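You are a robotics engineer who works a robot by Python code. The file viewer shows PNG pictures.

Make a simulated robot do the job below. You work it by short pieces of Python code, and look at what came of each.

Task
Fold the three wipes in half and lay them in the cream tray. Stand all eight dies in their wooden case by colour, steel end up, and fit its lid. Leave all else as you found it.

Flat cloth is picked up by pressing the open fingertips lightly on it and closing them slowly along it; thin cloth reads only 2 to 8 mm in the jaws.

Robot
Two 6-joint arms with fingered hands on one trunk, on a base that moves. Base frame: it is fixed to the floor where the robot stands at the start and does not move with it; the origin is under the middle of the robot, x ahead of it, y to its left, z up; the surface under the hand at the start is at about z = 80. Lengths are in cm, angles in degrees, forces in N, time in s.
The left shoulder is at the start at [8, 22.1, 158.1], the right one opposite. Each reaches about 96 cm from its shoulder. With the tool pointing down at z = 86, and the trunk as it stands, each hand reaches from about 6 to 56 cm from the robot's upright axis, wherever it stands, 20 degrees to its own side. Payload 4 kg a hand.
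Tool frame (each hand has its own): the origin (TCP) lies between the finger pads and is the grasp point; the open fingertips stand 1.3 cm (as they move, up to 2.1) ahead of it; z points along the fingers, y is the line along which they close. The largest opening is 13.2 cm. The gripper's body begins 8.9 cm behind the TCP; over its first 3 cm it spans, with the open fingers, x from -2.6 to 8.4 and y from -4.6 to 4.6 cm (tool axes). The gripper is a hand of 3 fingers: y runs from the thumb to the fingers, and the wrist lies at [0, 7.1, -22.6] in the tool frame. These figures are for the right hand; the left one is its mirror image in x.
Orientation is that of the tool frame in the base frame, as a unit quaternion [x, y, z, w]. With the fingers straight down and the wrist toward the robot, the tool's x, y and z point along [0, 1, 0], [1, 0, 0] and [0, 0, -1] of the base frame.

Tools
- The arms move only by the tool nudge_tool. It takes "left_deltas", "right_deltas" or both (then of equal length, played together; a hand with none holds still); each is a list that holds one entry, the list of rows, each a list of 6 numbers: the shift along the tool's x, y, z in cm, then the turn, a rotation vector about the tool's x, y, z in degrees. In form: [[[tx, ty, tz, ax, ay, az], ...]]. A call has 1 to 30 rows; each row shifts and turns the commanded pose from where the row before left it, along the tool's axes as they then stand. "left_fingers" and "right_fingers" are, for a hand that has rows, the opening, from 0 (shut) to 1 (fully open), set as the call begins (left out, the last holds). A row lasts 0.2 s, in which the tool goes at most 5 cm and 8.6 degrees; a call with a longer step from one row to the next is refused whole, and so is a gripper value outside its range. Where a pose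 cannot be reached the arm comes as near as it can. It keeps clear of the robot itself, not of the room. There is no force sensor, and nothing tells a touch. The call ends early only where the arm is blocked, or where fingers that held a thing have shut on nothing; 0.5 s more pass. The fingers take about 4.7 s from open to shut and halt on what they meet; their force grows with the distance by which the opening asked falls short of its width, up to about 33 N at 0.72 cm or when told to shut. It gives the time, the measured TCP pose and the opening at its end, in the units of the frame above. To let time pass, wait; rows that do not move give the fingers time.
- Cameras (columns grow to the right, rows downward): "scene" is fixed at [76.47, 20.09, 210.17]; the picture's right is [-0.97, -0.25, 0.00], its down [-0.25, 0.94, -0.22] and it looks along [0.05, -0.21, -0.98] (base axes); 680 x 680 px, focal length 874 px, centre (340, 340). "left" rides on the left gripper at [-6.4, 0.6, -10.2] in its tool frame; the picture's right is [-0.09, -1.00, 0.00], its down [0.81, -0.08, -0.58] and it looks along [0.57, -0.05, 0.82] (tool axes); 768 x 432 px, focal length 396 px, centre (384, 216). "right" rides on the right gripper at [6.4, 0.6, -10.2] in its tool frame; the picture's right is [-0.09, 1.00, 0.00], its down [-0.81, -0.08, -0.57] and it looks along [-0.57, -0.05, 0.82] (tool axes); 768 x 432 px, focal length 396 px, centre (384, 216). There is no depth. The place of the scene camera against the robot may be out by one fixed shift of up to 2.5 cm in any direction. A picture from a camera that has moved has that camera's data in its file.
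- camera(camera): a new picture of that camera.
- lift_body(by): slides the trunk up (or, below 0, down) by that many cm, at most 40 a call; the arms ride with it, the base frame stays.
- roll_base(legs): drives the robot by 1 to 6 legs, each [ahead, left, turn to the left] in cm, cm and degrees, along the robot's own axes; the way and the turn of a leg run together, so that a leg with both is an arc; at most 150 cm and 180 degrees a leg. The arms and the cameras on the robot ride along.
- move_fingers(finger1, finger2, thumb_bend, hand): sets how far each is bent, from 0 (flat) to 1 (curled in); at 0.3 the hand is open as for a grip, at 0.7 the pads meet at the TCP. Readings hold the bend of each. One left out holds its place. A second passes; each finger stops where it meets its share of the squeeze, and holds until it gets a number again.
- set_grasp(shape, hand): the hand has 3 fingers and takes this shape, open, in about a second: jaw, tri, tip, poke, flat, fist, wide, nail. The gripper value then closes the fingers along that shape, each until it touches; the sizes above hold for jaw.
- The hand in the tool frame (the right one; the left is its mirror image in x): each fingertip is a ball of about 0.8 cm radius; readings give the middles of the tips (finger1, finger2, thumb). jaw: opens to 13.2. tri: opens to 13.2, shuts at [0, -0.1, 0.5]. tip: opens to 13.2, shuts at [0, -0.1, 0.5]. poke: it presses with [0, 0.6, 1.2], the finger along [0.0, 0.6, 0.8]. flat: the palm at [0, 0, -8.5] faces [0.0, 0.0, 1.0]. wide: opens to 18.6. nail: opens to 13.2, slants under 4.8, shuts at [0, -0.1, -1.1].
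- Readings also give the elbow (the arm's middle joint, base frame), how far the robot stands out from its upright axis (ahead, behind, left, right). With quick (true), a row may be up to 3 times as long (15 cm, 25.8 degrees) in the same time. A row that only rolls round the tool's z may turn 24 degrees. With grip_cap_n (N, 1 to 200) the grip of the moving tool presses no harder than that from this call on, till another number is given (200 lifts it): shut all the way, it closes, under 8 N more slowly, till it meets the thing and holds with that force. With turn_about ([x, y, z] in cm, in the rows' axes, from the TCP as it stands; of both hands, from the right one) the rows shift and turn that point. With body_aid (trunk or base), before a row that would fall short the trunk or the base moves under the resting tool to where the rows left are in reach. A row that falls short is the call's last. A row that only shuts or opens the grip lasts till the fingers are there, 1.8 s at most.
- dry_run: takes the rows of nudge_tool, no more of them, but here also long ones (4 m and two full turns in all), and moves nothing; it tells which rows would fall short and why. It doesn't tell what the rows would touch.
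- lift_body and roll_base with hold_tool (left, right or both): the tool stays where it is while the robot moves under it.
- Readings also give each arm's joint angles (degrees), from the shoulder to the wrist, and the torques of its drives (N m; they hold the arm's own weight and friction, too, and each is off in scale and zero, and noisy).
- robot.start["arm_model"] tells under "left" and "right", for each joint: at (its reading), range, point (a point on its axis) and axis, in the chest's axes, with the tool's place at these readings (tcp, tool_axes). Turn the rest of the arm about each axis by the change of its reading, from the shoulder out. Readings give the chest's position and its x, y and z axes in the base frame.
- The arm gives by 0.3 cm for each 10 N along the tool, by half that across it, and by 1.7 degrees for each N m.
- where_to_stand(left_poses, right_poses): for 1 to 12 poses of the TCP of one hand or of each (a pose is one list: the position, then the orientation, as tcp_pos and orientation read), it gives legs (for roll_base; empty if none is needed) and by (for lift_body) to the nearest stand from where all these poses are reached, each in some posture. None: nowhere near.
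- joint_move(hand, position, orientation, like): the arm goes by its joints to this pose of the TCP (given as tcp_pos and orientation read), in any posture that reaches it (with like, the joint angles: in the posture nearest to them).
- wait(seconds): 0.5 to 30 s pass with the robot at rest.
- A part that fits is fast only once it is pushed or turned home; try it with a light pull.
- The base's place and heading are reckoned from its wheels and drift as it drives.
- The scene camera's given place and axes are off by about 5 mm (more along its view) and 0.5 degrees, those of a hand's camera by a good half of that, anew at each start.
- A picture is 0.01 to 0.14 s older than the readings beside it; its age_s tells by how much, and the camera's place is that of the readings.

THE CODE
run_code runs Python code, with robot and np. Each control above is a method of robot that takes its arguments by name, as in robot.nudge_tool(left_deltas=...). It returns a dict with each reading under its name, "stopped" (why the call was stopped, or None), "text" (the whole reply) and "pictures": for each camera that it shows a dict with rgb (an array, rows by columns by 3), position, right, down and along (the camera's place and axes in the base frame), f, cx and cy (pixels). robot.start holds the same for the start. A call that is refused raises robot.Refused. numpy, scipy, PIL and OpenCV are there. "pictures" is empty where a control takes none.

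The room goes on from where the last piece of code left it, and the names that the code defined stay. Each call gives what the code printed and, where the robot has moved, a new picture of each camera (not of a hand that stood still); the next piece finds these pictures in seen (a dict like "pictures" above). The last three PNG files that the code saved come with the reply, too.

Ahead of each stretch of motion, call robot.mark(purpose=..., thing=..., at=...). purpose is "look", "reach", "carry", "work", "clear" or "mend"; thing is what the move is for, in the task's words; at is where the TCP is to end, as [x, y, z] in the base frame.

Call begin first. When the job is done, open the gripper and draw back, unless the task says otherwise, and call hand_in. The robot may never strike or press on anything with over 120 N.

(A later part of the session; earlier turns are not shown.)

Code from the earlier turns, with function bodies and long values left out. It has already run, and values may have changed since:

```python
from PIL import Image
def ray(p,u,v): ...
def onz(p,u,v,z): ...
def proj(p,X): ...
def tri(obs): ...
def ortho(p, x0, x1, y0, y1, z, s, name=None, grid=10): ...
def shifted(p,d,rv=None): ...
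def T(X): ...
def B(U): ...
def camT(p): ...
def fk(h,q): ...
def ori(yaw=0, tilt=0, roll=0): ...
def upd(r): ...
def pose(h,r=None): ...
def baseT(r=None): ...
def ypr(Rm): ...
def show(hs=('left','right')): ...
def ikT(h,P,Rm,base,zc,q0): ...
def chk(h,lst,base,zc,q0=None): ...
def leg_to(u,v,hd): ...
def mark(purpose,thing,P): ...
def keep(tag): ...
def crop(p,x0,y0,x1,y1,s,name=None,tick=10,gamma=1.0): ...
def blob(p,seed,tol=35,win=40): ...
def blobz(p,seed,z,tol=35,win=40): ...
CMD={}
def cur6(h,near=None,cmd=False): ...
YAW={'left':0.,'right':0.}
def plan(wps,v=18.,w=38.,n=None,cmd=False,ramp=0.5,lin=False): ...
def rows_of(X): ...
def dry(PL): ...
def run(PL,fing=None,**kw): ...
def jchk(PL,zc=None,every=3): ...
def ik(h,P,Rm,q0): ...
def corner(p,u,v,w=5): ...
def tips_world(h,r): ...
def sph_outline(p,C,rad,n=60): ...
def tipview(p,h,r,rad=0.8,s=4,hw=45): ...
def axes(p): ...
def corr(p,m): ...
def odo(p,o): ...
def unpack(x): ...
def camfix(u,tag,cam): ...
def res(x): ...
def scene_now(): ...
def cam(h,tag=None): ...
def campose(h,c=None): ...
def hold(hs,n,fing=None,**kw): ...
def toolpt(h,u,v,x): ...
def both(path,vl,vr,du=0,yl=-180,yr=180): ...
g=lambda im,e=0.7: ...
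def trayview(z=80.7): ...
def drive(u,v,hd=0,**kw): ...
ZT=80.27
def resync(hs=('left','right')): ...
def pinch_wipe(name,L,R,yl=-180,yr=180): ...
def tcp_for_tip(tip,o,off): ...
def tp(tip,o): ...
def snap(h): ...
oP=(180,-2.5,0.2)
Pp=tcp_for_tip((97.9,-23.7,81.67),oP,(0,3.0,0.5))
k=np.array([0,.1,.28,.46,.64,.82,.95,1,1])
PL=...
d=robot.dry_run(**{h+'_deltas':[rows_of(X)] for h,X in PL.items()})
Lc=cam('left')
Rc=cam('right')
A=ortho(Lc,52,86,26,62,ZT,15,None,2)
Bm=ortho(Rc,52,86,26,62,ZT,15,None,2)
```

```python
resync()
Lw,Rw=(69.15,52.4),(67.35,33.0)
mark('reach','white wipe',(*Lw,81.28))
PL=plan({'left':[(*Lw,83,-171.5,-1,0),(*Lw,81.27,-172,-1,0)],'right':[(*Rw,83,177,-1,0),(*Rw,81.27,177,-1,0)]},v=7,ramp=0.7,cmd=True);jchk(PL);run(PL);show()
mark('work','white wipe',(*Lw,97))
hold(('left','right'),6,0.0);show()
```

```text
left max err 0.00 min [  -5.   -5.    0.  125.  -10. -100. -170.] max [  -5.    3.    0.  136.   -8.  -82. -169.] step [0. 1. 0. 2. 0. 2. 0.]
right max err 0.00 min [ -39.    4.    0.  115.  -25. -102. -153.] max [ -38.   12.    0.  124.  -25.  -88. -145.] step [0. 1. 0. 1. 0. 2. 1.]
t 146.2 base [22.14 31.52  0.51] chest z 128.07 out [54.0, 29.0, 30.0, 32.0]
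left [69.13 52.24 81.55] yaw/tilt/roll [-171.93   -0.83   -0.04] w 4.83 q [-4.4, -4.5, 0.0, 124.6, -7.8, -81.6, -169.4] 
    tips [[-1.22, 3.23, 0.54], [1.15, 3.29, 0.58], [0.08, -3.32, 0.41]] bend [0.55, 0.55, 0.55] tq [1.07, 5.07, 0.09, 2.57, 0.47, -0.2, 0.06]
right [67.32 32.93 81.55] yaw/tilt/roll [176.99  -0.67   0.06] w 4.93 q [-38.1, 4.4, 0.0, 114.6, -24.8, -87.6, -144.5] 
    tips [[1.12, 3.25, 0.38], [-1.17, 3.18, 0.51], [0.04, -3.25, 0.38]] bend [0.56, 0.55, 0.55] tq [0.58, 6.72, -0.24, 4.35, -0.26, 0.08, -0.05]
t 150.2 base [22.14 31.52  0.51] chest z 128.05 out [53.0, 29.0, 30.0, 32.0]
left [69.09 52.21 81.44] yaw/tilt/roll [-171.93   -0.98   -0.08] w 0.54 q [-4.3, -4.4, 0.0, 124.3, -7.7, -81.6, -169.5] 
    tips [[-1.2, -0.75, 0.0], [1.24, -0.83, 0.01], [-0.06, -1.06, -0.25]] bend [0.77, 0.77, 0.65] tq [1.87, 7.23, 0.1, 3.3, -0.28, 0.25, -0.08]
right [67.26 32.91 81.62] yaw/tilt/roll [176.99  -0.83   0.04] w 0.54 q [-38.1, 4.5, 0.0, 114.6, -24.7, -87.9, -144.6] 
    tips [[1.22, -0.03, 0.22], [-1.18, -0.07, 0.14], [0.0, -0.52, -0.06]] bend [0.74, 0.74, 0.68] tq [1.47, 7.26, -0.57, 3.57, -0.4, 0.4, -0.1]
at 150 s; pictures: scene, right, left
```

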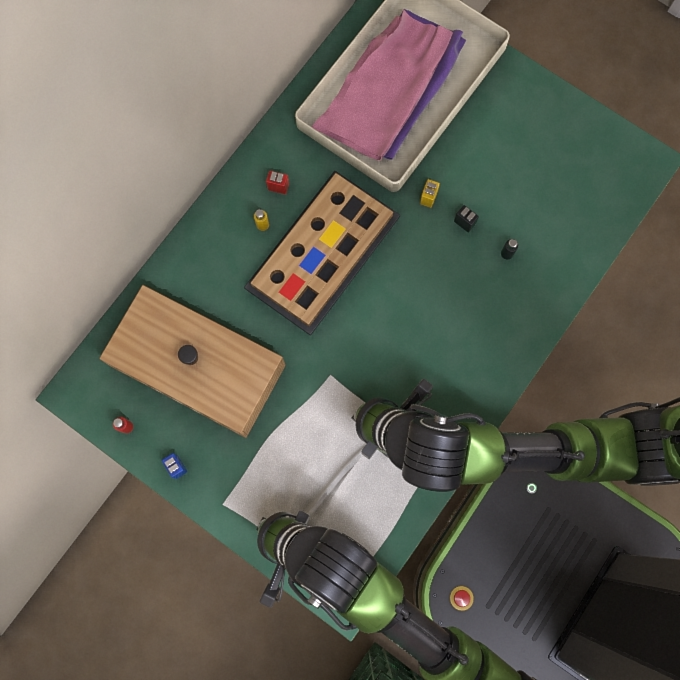

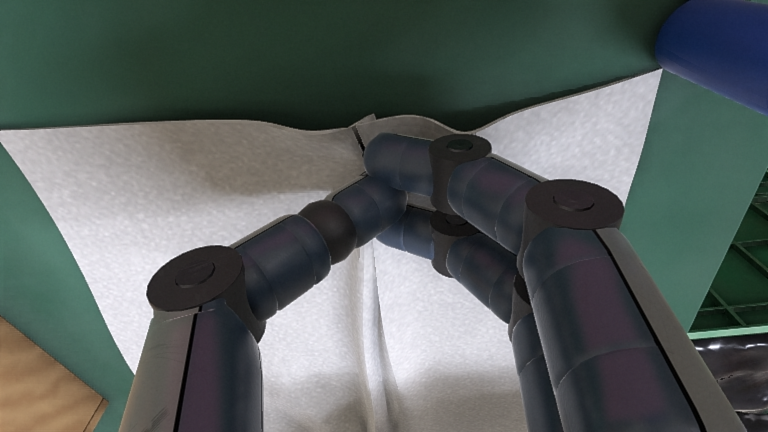

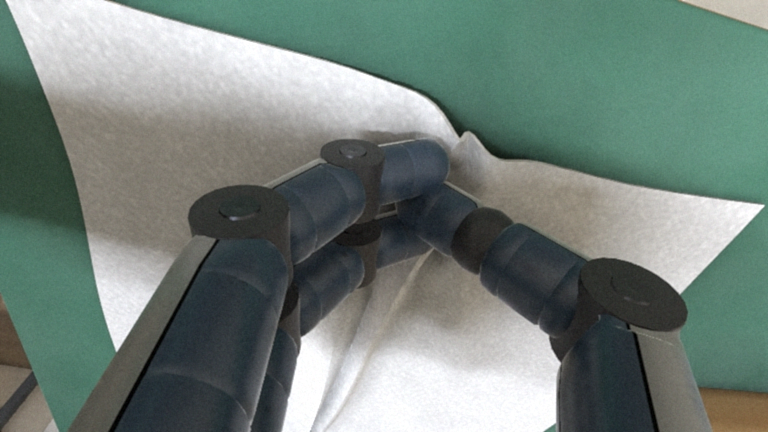

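```python
P33=keep('p33')
Lp=[(69.2,52.5,86,-170,0),(69.6,52.4,94,-168,3),(71.5,49.5,100.5,-170,8),(77,40.0,103,-177,10)]
Rp=[(67.6,33.25,86,178,0),(68.6,33.25,94,179,3),(71.2,30.4,100.5,179,8),(77,20.9,103,177,10)]
PL=plan({'left':[(*p,0) for p in Lp],'right':[(*p,0) for p in Rp]},v=9,ramp=0.7,cmd=True);jchk(PL)
d=robot.dry_run(**{h+'_deltas':[rows_of(X)] for h,X in PL.items()});print(d['text'])
if 'short' not in d['text']:
    run(PL);show()
```

```text
left max err 0.00 min [ -22.   -5.    0.  125.  -19. -108. -170.] max [  -5.   25.    0.  140.   -8.  -82. -168.] step [2. 2. 0. 2. 1. 3. 0.]
right max err 0.00 min [ -38.    4.    0.  115.  -27. -106. -170.] max [ -18.   24.    0.  131.  -16.  -88. -145.] step [3. 2. 0. 2. 2. 2. 2.]
every row is in reach
left fingertips at the last pose, as now bent (base frame): [[87.1, 11.4, 103.1], [86.5, 9.1, 103.1], [87.0, 10.2, 103.3]]
right fingertips at the last pose, as now bent (base frame): [[78.9, -8.4, 102.9], [79.9, -6.3, 103.0], [79.8, -7.5, 103.3]]
STOPPED: stopped in row 14 (left hand): the held thing left the tool; the commanded pose is now the measured one
time: 153.8
left_tcp_pos: [84.23, 21.1, 100.59]
left_orientation: [-0.637, 0.767, -0.061, 0.036]
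left_gripper_width: 0.0
left_shape: jaw
left_bend: [0.72, 0.72, 0.71]
left_fingertips: [[-1.14, 0.23, 0.47], [1.2, 0.24, 0.38], [0.03, -0.44, 0.31]]
left_joint angles: [-10.6, 15.1, 0.0, 139.2, -14.6, -107.3, -169.9]
left_joint torques: [1.85, 13.12, 0.14, 2.53, 0.18, 0.45, 0.03]
left_elbow: [58.4, 32.8, 92.9]
right_tcp_pos: [77.29, 3.41, 100.68]
right_orientation: [-0.561, 0.825, -0.057, 0.041]
right_gripper_width: 0.1
right_shape: jaw
right_bend: [0.75, 0.75, 0.83]
right_fingertips: [[1.21, -0.3, 0.16], [-1.19, -0.26, 0.22], [0.03, -0.22, -0.21]]
right_joint angles: [-34.1, 20.6, 0.0, 129.8, -26.7, -106.2, -162.4]
right_joint torques: [0.72, 12.04, -0.81, 3.88, -0.18, 0.62, -0.06]
right_elbow: [47.9, 2.2, 94.3]
left joints allow a turn about the tool's z of: [0.0, -30.0]
right joints allow a turn about the tool's z of: [30.0, -10.0]
trunk travel left (down, up): [-53.3, 30.7]
robot x, y, heading: [31.74, 21.82, -19.9]
stands out: [54.0, 29.0, 30.0, 32.0]
chest position: [32.05, 21.63, 128.05]
chest axes: [[0.9392, -0.3433, -0.0021], [0.3433, 0.9392, -0.0006], [0.0022, -0.0001, 1.0]]
stopped in row 14 (left hand): the held thing left the tool; the commanded pose is now the measured one
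t 153.8 base [22.14 31.52  0.51] chest z 128.05 out [54.0, 29.0, 30.0, 32.0]
left [ 71.59  49.15 100.59] yaw/tilt/roll [-170.17    8.13    0.09] w 0.0 q [-10.6, 15.1, 0.0, 139.2, -14.6, -107.3, -169.9] 
    tips [[-1.14, 0.23, 0.47], [1.2, 0.24, 0.38], [0.03, -0.44, 0.31]] bend [0.72, 0.72, 0.71] tq [1.85, 13.12, 0.14, 2.53, 0.18, 0.45, 0.03]
right [ 71.25  30.15 100.68] yaw/tilt/roll [178.84   8.05   0.05] w 0.1 q [-34.1, 20.6, 0.0, 129.8, -26.7, -106.2, -162.4] 
    tips [[1.21, -0.3, 0.16], [-1.19, -0.26, 0.22], [0.03, -0.22, -0.21]] bend [0.75, 0.75, 0.83] tq [0.72, 12.04, -0.81, 3.88, -0.18, 0.62, -0.06]
at 154 s; pictures: scene, right, left
```

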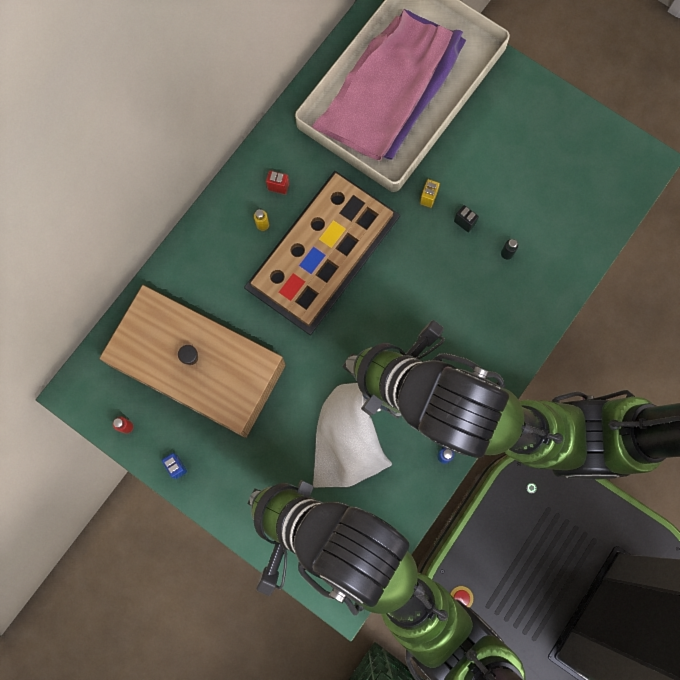

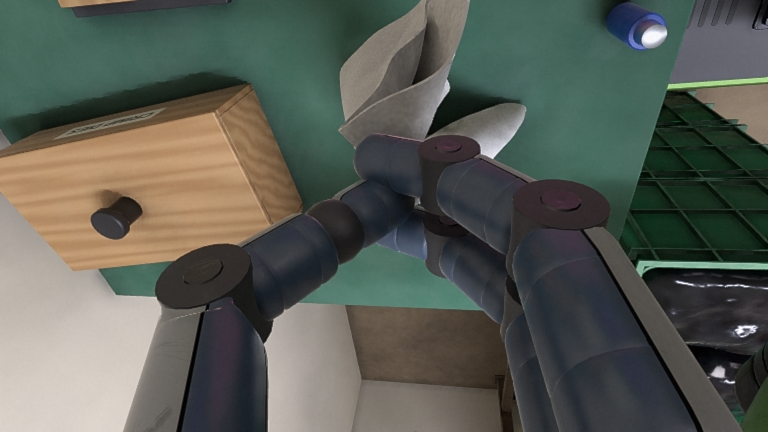

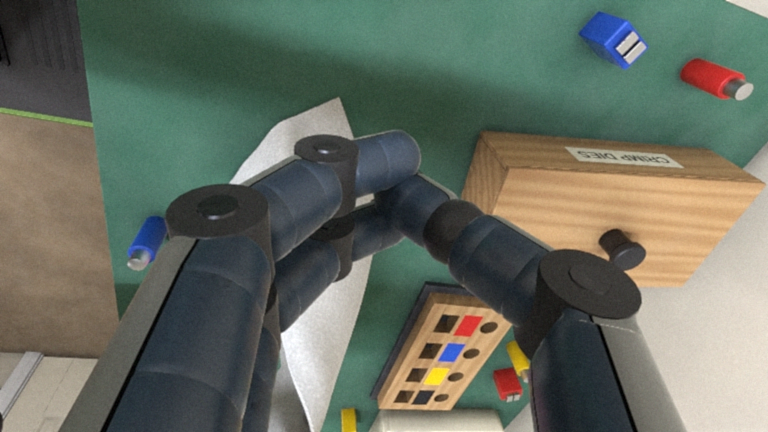

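```python
P34=keep('p34');Lc=cam('left');Rc=cam('right');Sn=scene_now()
crop(Rc,320,0,540,170,4,'a.png',20,0.7)
crop(Lc,220,80,400,432,3,'b.png',20,1.0)
A=ortho(Sn,58,86,22,52,80.3,20,None,2);Bm=ortho(Rc,58,86,22,52,80.3,20,None,2);C=ortho(Lc,58,86,22,52,80.3,20,None,2)
Image.fromarray(np.vstack([np.hstack([A,g(Bm)]),np.hstack([C,C*0])])).save('c.png')
```

```text
at 154 s; pictures: a.png, b.png, c.png
```

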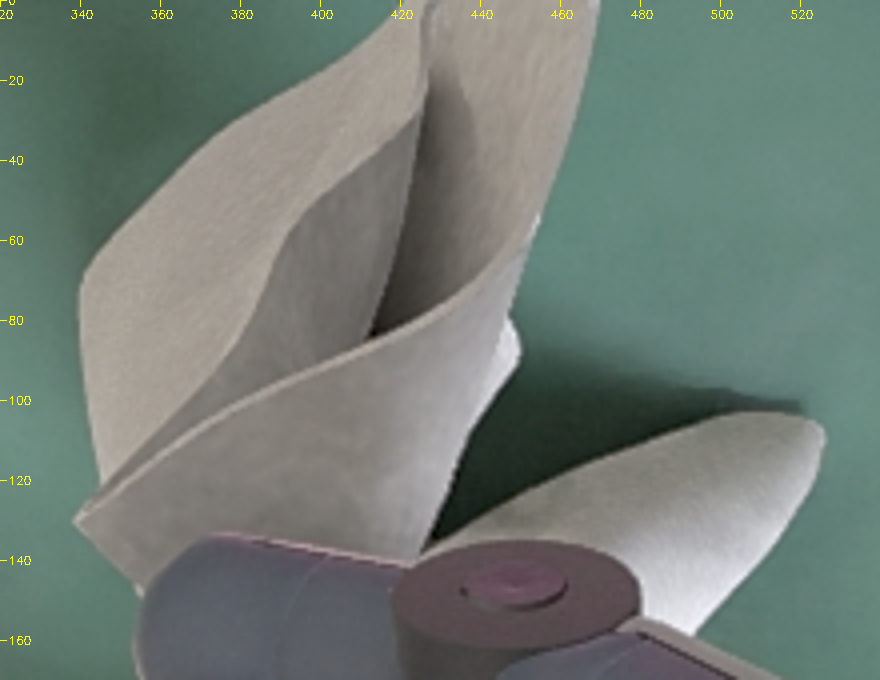

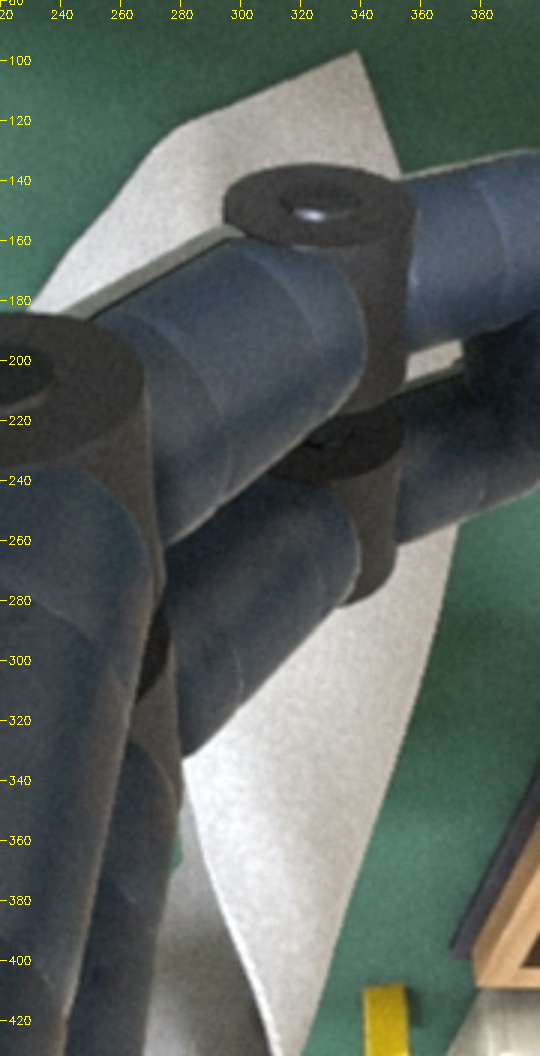

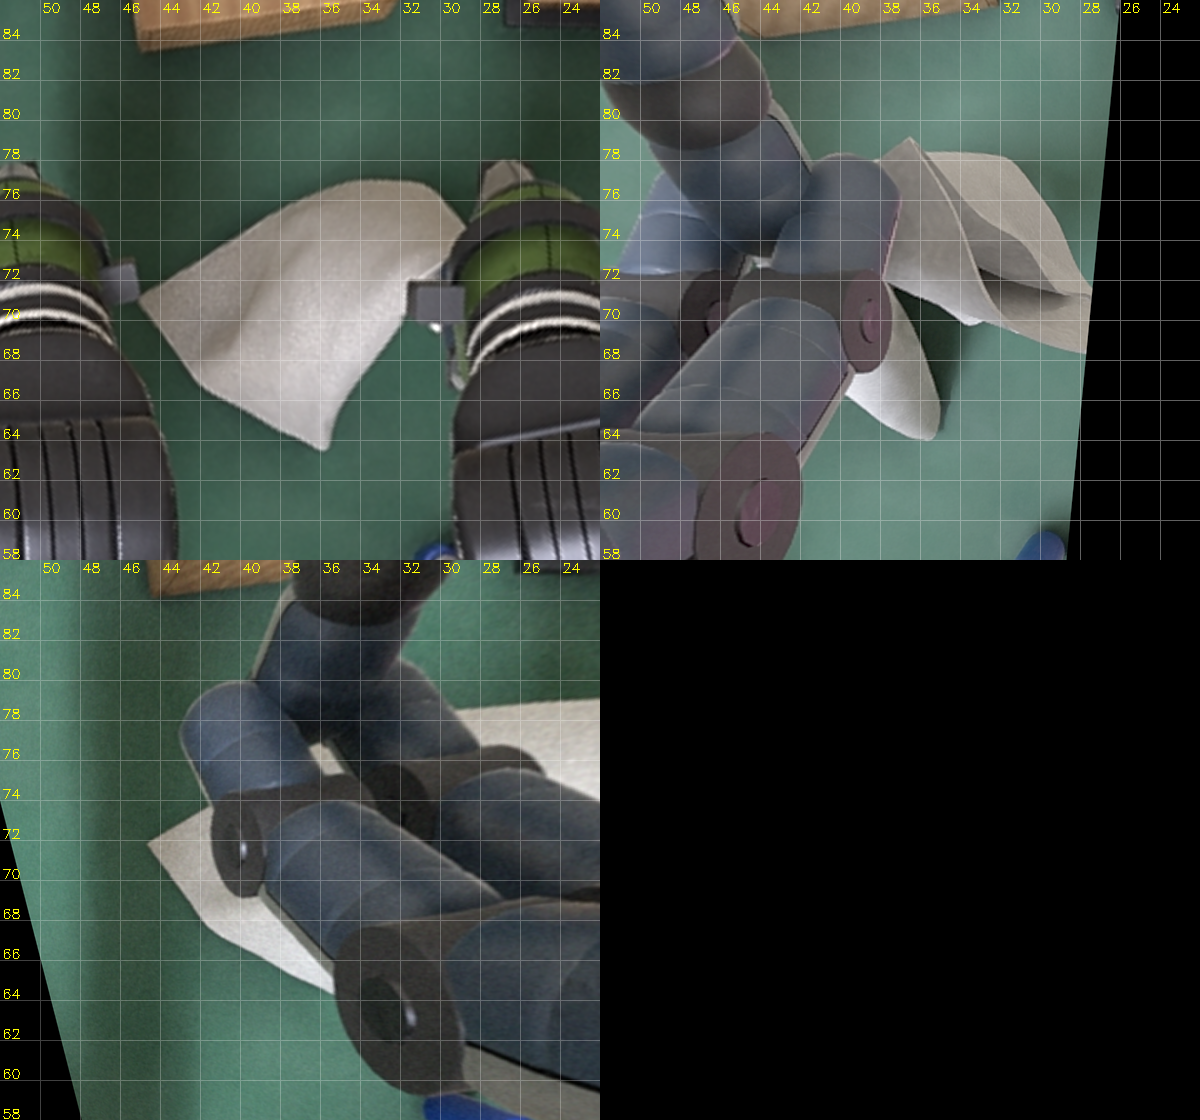

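```python
CMD['left']=pose('left');CMD['right']=pose('right');resync();YAW['left']=-170;YAW['right']=179
Rp=[(74,24.5,97.5,177,6),(74,21,95,175,5),(68,16,89,171,3),(62.5,13.5,83.6,168,0)]
Lp=[(71,47,99,-171,7),(70.5,45,97.5,-172,6),(68,41,94,-176,3),(65,38,92,-180,0)]
PL=plan({'left':[(*p,0) for p in Lp],'right':[(*p,0) for p in Rp]},v=11,ramp=0.6,cmd=True);jchk(PL)
d=robot.dry_run(**{h+'_deltas':[rows_of(X)] for h,X in PL.items()});print(d['text'])
if 'short' not in d['text']:
    mark('mend','white wipe',(62.5,13.5,83.6))
    run(PL,fing={'left':0.3,'right':None});show()
```

```text
left max err 0.00 min [ -30.    5.    0.  135.  -19. -108. -170.] max [ -11.   15.    0.  139.  -15. -103. -161.] step [2. 1. 0. 1. 1. 1. 1.]
right max err 0.00 min [ -33.  -14.    0.  128.  -26. -106. -165.] max [ -12.   20.    0.  137.  -15.  -86. -160.] step [3. 3. 0. 2. 2. 2. 1.]
every row is in reach
left fingertips at the last pose, as now bent (base frame): [[74.4, 14.1, 91.5], [73.5, 11.9, 91.5], [74.7, 12.7, 91.7]]
right fingertips at the last pose, as now bent (base frame): [[62.8, -10.2, 83.5], [64.1, -8.2, 83.5], [63.4, -9.2, 83.9]]
t 159.8 base [22.14 31.52  0.51] chest z 128.05 out [50.0, 29.0, 32.0, 31.0]
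left [65.01 38.03 91.93] yaw/tilt/roll [-179.96   -0.09    0.07] w 3.98 q [-29.5, 4.5, 0.0, 135.2, -18.7, -102.8, -161.1] 
    tips [[-1.24, 2.88, 0.51], [1.14, 2.78, 0.57], [0.04, -2.92, 0.39]] bend [0.58, 0.58, 0.57] tq [1.66, 10.13, 0.08, 3.28, -0.08, 0.24, -0.02]
right [62.4  13.53 83.74] yaw/tilt/roll [168.2    0.07   0.09] w 0.0 q [-12.4, -13.5, 0.0, 136.9, -15.5, -86.0, -159.6] 
    tips [[1.19, -0.21, 0.28], [-1.19, -0.13, 0.26], [-0.04, -0.17, 0.01]] bend [0.74, 0.74, 0.76] tq [0.8, 3.59, -0.26, 5.62, -0.32, 0.47, -0.1]
at 160 s; pictures: scene, right, left
```

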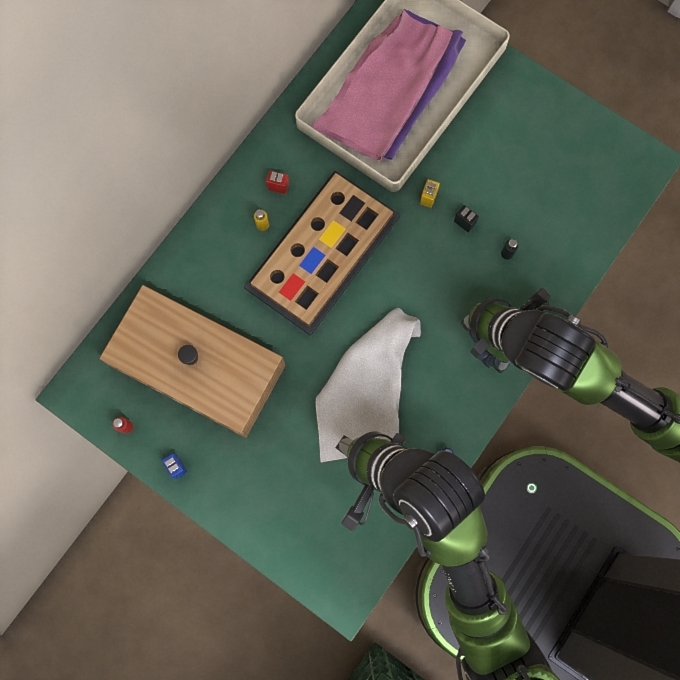

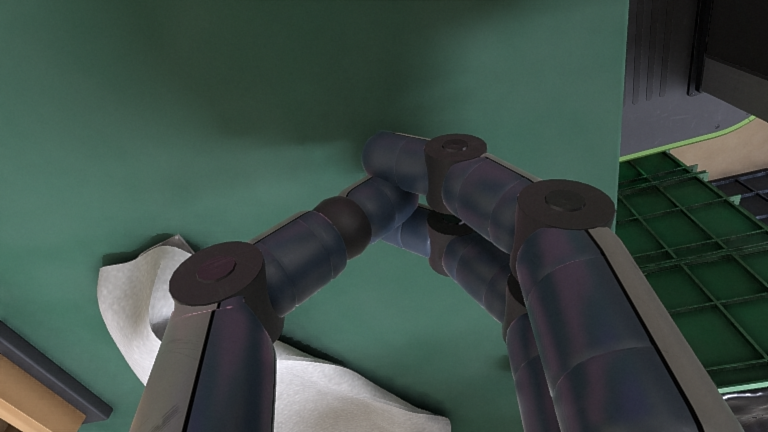

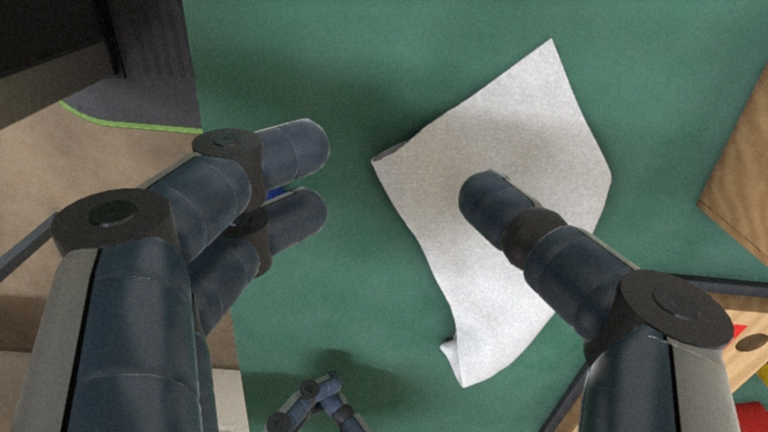

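```python
P35=keep('p35');Lc=cam('left');Rc=cam('right');Sn=scene_now()
crop(Rc,80,220,470,432,3,'a.png',20,0.8)
crop(Lc,350,20,630,400,3,'b.png',20,1.2)
A=ortho(Sn,58,86,12,46,80.3,17,None,2);Bm=ortho(Rc,58,86,12,46,80.3,17,None,2);C=ortho(Lc,58,86,12,46,80.3,17,None,2)
Image.fromarray(np.vstack([np.hstack([A,g(Bm)]),np.hstack([C,C*0])])).save('c.png')
```

```text
at 160 s; pictures: a.png, b.png, c.png
```

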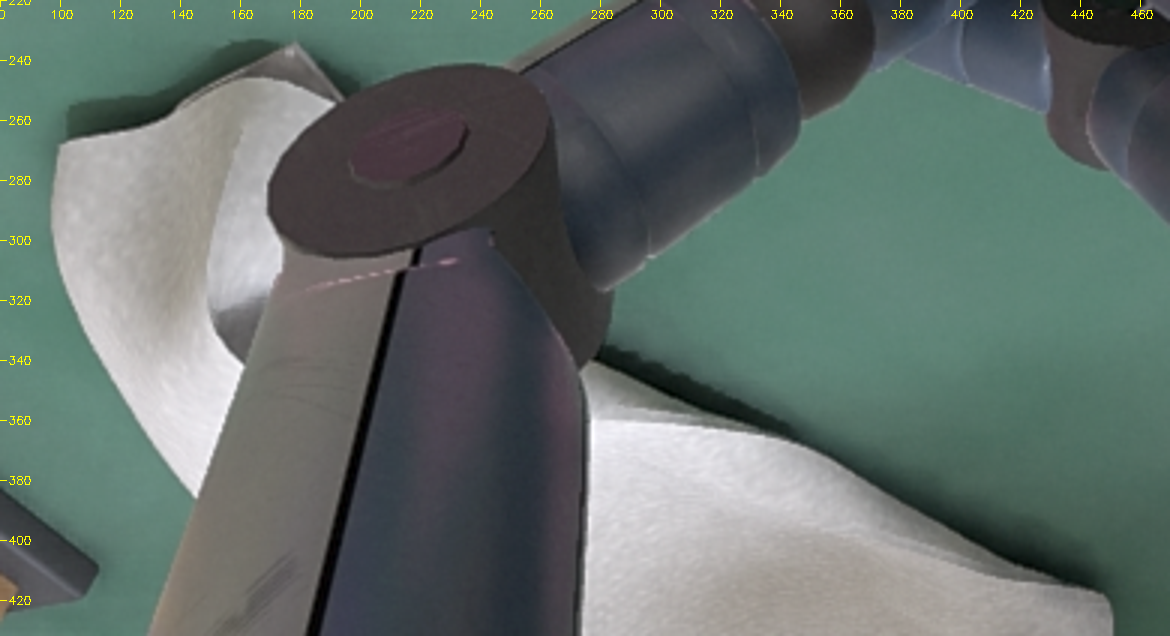

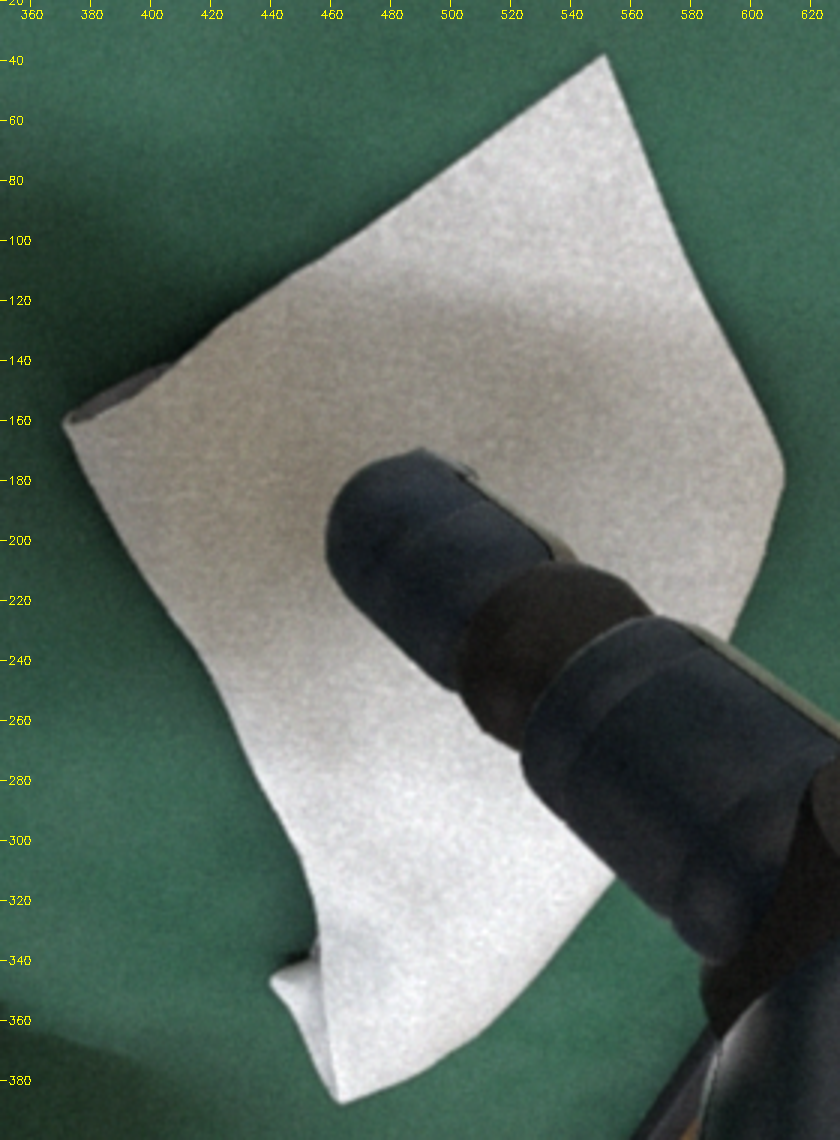

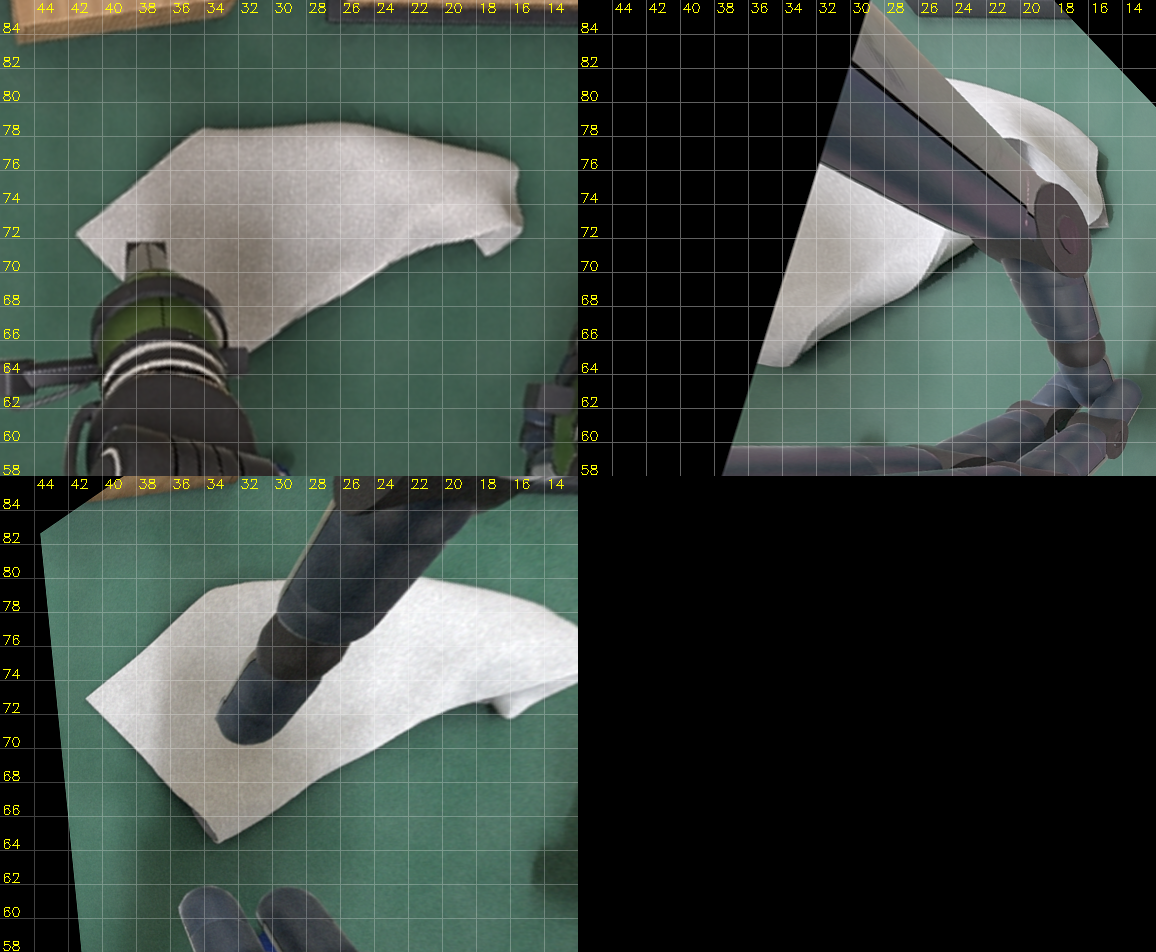

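```python
print('M',onz(Lc,371,161,81.0),onz(Lc,420,240,81.0),tri([(Lc,371,161),(Rc,449,420)]),'die',onz(cam('right','p34'),655,37,85.4))
resync();YAW['right']=168
Lm=(66.4,30.9)
mark('mend','white wipe',(*Lm,81.4))
PL=plan({'left':[(65.6,35.5,88,-168,1,0),(*Lm,84,-148,2,0),(*Lm,81.42,-148,2,0)],'right':[(64,11,88,168,0,0),(69,7,92,166,0,0),(69,7,92,166,0,0)]},v=7,ramp=0.7,cmd=True);jchk(PL)
d=robot.dry_run(**{h+'_deltas':[rows_of(X)] for h,X in PL.items()});print(d['text'])
if 'short' not in d['text']:
    run(PL,fing={'left':0.26,'right':0.26});show();snap('left');Image.fromarray(seen['left']['rgb']).save('a.png')
    hold(('left',),3,0.1);show(['left'])
```

```text
M [64.38 33.54 81.  ] [68.12 28.   81.  ] (array([64.38, 33.32, 80.57]), [0.009214432531564674, 0.009214432531546949]) die [58.39 29.81 85.4 ]
left max err 0.00 min [ -43.    3.    0.  112.  -41. -104. -161.] max [ -30.    8.    0.  135.  -19. -100. -119.] step [2. 1. 0. 3. 3. 1. 4.]
right max err 0.00 min [ -11.  -14.    0.  136.  -15. -101. -172.] max [   2.    4.    0.  140.   -8.  -86. -160.] step [2. 2. 0. 1. 1. 2. 2.]
every row is in reach
left fingertips at the last pose, as now bent (base frame): [[70.1, 6.4, 80.8], [70.5, 4.0, 80.7], [75.9, 6.3, 81.1]]
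right fingertips at the last pose, as now bent (base frame): [[66.5, -18.4, 91.8], [67.9, -16.4, 91.8], [67.2, -17.4, 92.1]]
t 163.1 base [22.14 31.52  0.51] chest z 128.05 out [53.0, 29.0, 32.0, 33.0]
left [66.45 30.83 81.55] yaw/tilt/roll [-148.15    2.21    0.09] w 3.42 q [-42.3, 5.7, 0.0, 112.5, -40.4, -100.0, -119.6] 
    tips [[-1.21, 2.44, 0.57], [1.24, 2.39, 0.5], [0.04, -2.59, 0.43]] bend [0.6, 0.6, 0.6] tq [1.64, 10.76, -0.05, 3.16, -0.11, 0.12, 0.04]
right [68.92  7.02 92.09] yaw/tilt/roll [165.69  -0.48  -0.19] w 3.49 q [1.1, 4.7, 0.0, 135.4, -9.0, -101.0, -171.4] 
    tips [[1.22, 2.5, 0.48], [-1.25, 2.48, 0.6], [-0.03, -2.64, 0.41]] bend [0.6, 0.6, 0.59] tq [0.56, 7.49, -0.75, 4.73, -0.15, 0.51, -0.04]
t 164.9 base [22.14 31.52  0.51] chest z 128.05 out [53.0, 29.0, 32.0, 33.0]
left [66.44 30.84 81.41] yaw/tilt/roll [-148.15    2.21    0.09] w 0.51 q [-42.3, 5.6, 0.0, 112.4, -40.4, -99.8, -119.5] 
    tips [[-1.21, 0.77, 0.41], [1.22, 0.81, 0.38], [0.0, -0.72, 0.22]] bend [0.7, 0.7, 0.75] tq [1.53, 12.23, 0.05, 4.05, -0.51, 0.03, 0.0]
at 165 s; pictures: scene, right, left, a.png
```

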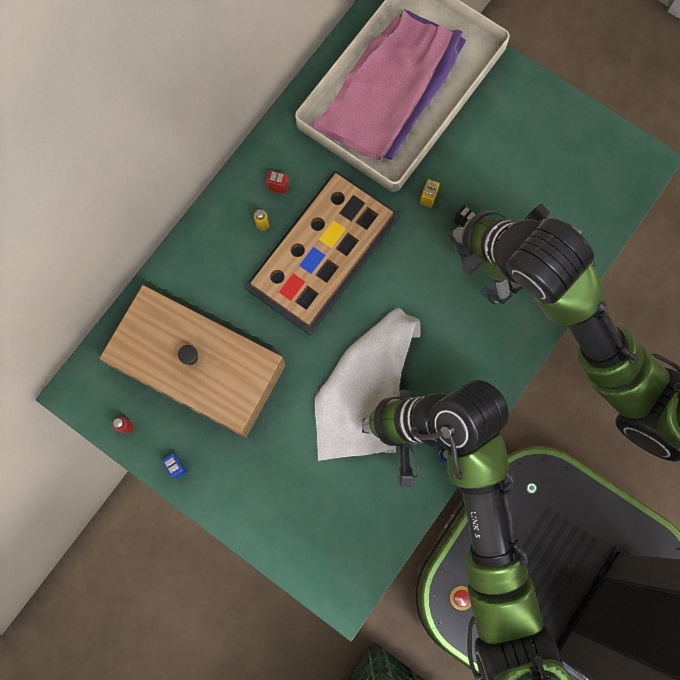

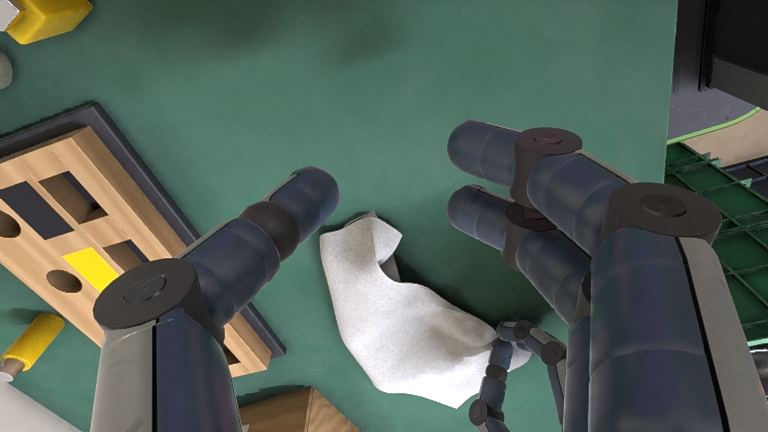

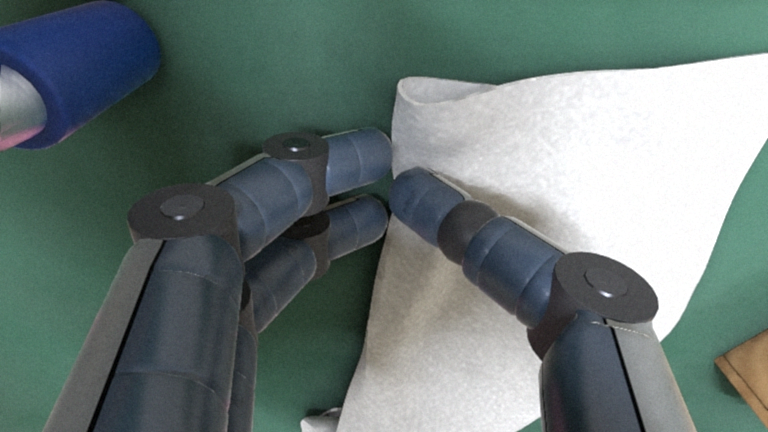

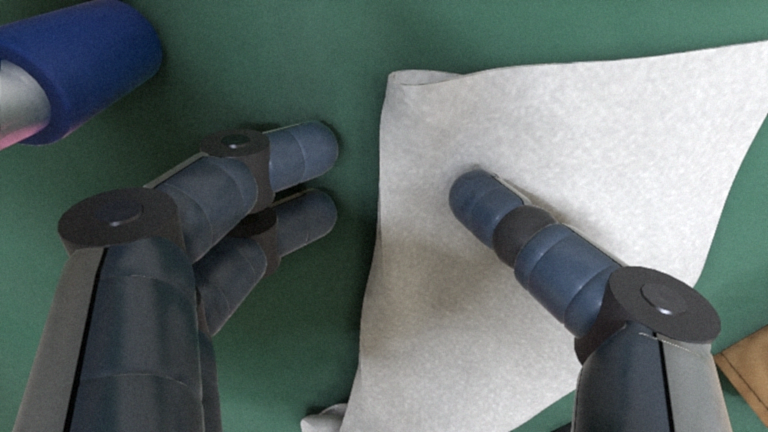

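```python
P36=keep('p36')
nrm=np.array([0.85,0.53]);c0=np.array(Lm)+1.2*nrm
oS=(-148,1,0)
X={'left':np.array([np.r_[Lm,81.42,-148,2,0]]+[np.r_[np.array(Lm)+s*1.2*nrm,z,oS] for s,z in((0,82.0),(.15,82.6),(.5,82.9),(.85,82.9),(1,82.6),(1,82.1),(1,81.6),(1,81.3))])}
run(X,fing=0.27);show(['left']);snap('left');Image.fromarray(seen['left']['rgb']).save('a.png')
k=np.array([0,.08,.24,.42,.6,.78,.92,1,1,1])
X={'left':np.array([np.r_[c0+1.9*s*nrm,81.3-0.15*s,oS] for s in k])}
run(X,fing=0.0,grip_cap_n=12);show(['left'])
```

```text
t 167.8 base [22.14 31.52  0.51] chest z 128.06 out [53.0, 29.0, 32.0, 33.0]
left [67.42 31.49 81.52] yaw/tilt/roll [-148.15    1.23    0.06] w 3.63 q [-40.3, 6.6, 0.0, 111.4, -39.2, -99.5, -121.2] 
    tips [[-1.22, 2.54, 0.55], [1.29, 2.49, 0.52], [-0.07, -2.79, 0.42]] bend [0.59, 0.59, 0.59] tq [0.96, 10.92, 0.1, 2.57, 0.48, 0.1, 0.15]
t 170.2 base [22.15 31.52  0.51] chest z 128.04 out [53.0, 29.0, 32.0, 33.0]
left [69.05 32.43 81.53] yaw/tilt/roll [-148.15    1.27   -0.19] w 0.67 q [-37.6, 7.5, 0.0, 110.4, -37.9, -97.8, -122.8] 
    tips [[-1.22, 2.92, 0.44], [1.14, 0.8, 0.6], [0.05, -0.29, 0.27]] bend [0.58, 0.7, 0.7] tq [2.38, 9.08, -0.01, 2.06, -0.03, 0.21, 0.08]
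at 170 s; pictures: scene, left, a.png
```

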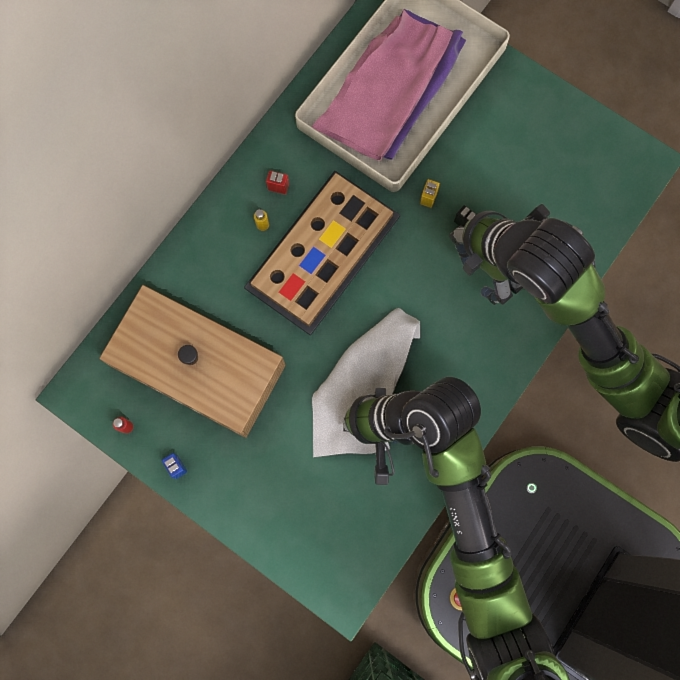

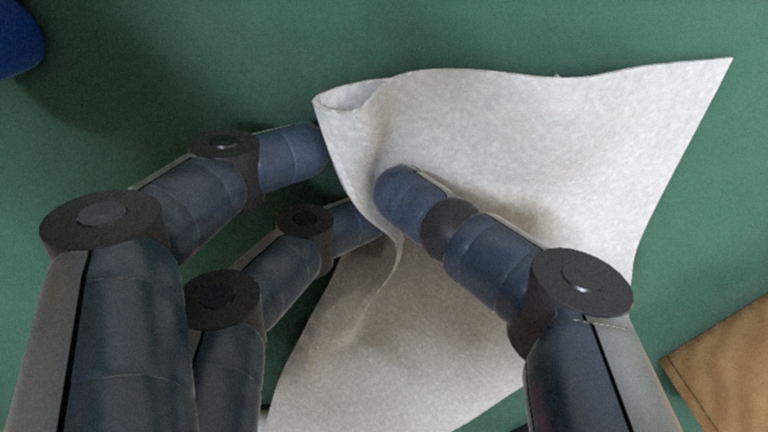

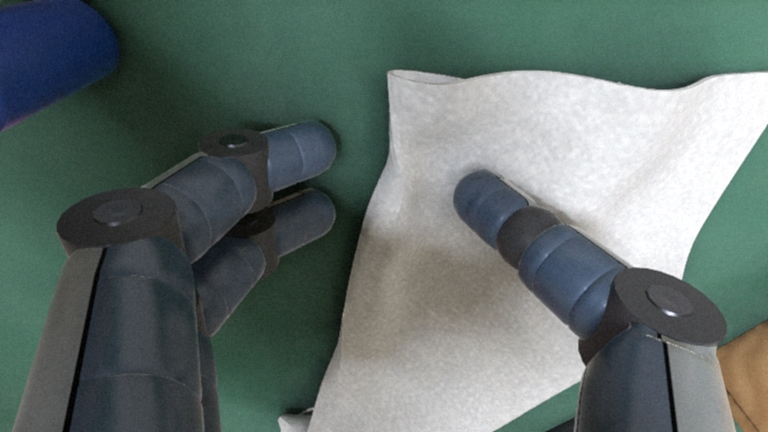

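```python
P37=keep('p37')
c1=c0+1.9*nrm
X={'left':np.array([np.r_[c1,z,oS] for z in(81.15,81.35,81.55,81.65,81.7,81.7,81.7)])}
run(X);show(['left']);snap('left');crop(camT(seen['left']),250,40,520,310,4,'a.png',20,1.3)
```

```text
t 171.6 base [22.15 31.52  0.51] chest z 128.04 out [53.0, 29.0, 32.0, 33.0]
left [69.04 32.45 81.67] yaw/tilt/roll [-148.15    1.2    -0.05] w 0.38 q [-37.8, 7.6, 0.0, 110.6, -38.2, -98.2, -123.0] 
    tips [[-1.25, 2.43, 0.33], [1.14, 0.8, 0.6], [0.01, -0.23, 0.29]] bend [0.61, 0.7, 0.7] tq [1.92, 14.33, 0.02, 4.41, -0.41, -0.06, -0.05]
at 172 s; pictures: scene, a.png
```

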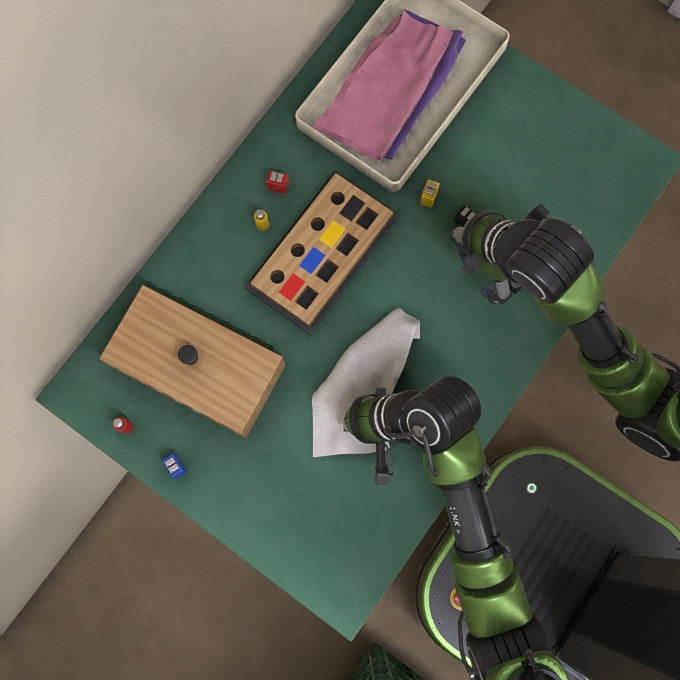

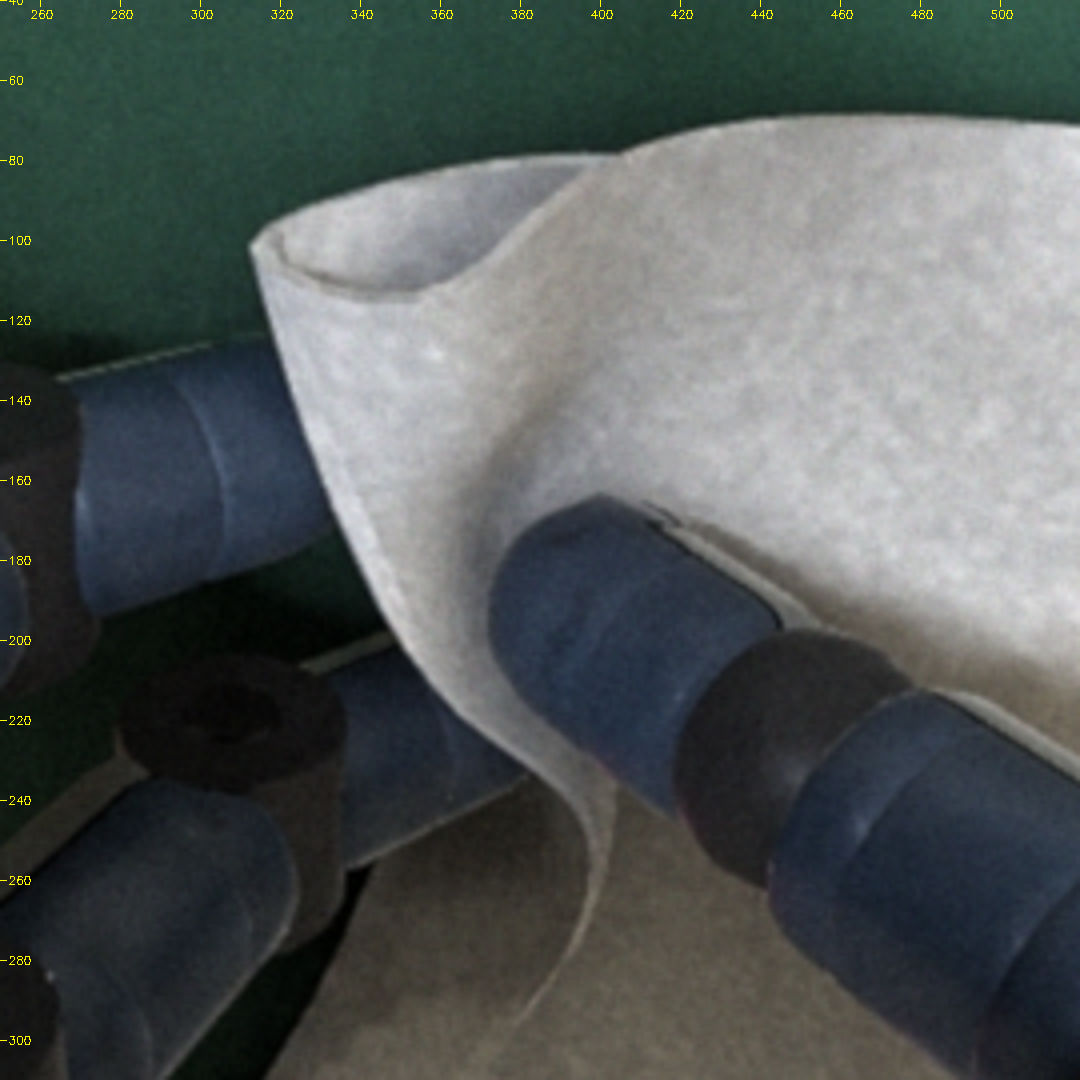

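```python
X={'left':np.array([np.r_[c1,z,oS] for z in(81.7,81.8,81.9,82.0,82.1,82.2,82.35,82.5,82.7)])}
run(X,fing=0.0,grip_cap_n=14);show(['left'])
```

```text
t 173.7 base [22.14 31.52  0.51] chest z 128.05 out [53.0, 29.0, 32.0, 33.0]
left [69.04 32.44 82.67] yaw/tilt/roll [-148.15    1.2    -0.05] w 0.0 q [-37.8, 8.2, 0.0, 111.6, -38.3, -99.5, -124.0] 
    tips [[-1.19, 1.92, 0.25], [1.25, 0.78, 0.79], [-0.01, -0.06, 0.46]] bend [0.64, 0.69, 0.7] tq [1.88, 14.29, 0.1, 4.32, -0.31, 0.01, -0.06]
at 174 s; pictures: scene, left
```

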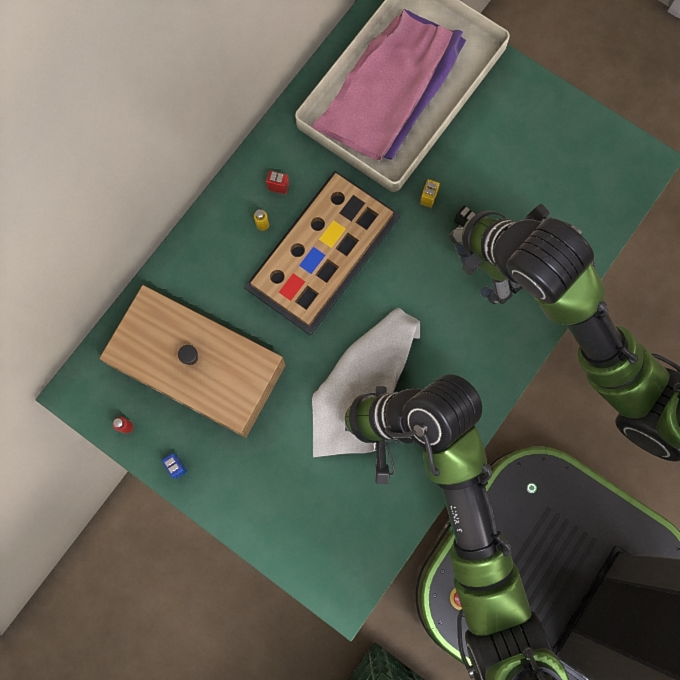

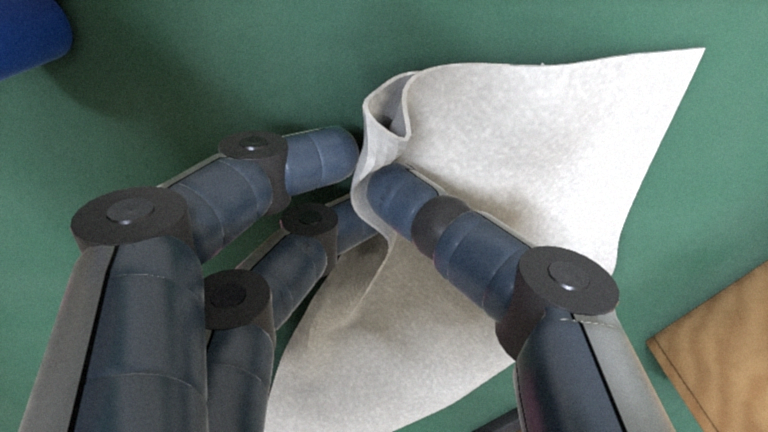

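```python
P38=keep('p38')
PL=plan({'left':[(69,32.5,90,-150,2,0)]},v=5,ramp=0.5,cmd=True);jchk(PL);run(PL);show(['left'])
```

```text
left max err 0.00 min [ -38.    8.    0.  111.  -40. -108. -133.] max [ -38.   13.    0.  119.  -38. -100. -124.] step [0. 1. 0. 1. 0. 1. 1.]
t 176.1 base [22.14 31.52  0.51] chest z 128.05 out [53.0, 29.0, 32.0, 33.0]
left [68.99 32.46 89.97] yaw/tilt/roll [-149.69    1.77   -0.15] w 0.0 q [-37.9, 13.1, 0.0, 118.8, -39.8, -107.7, -132.6] 
    tips [[-1.19, 1.92, 0.25], [1.25, 0.78, 0.79], [-0.01, -0.06, 0.46]] bend [0.64, 0.69, 0.7] tq [1.27, 15.49, -0.05, 3.72, -0.42, 0.01, -0.02]
at 176 s; pictures: scene, left
```

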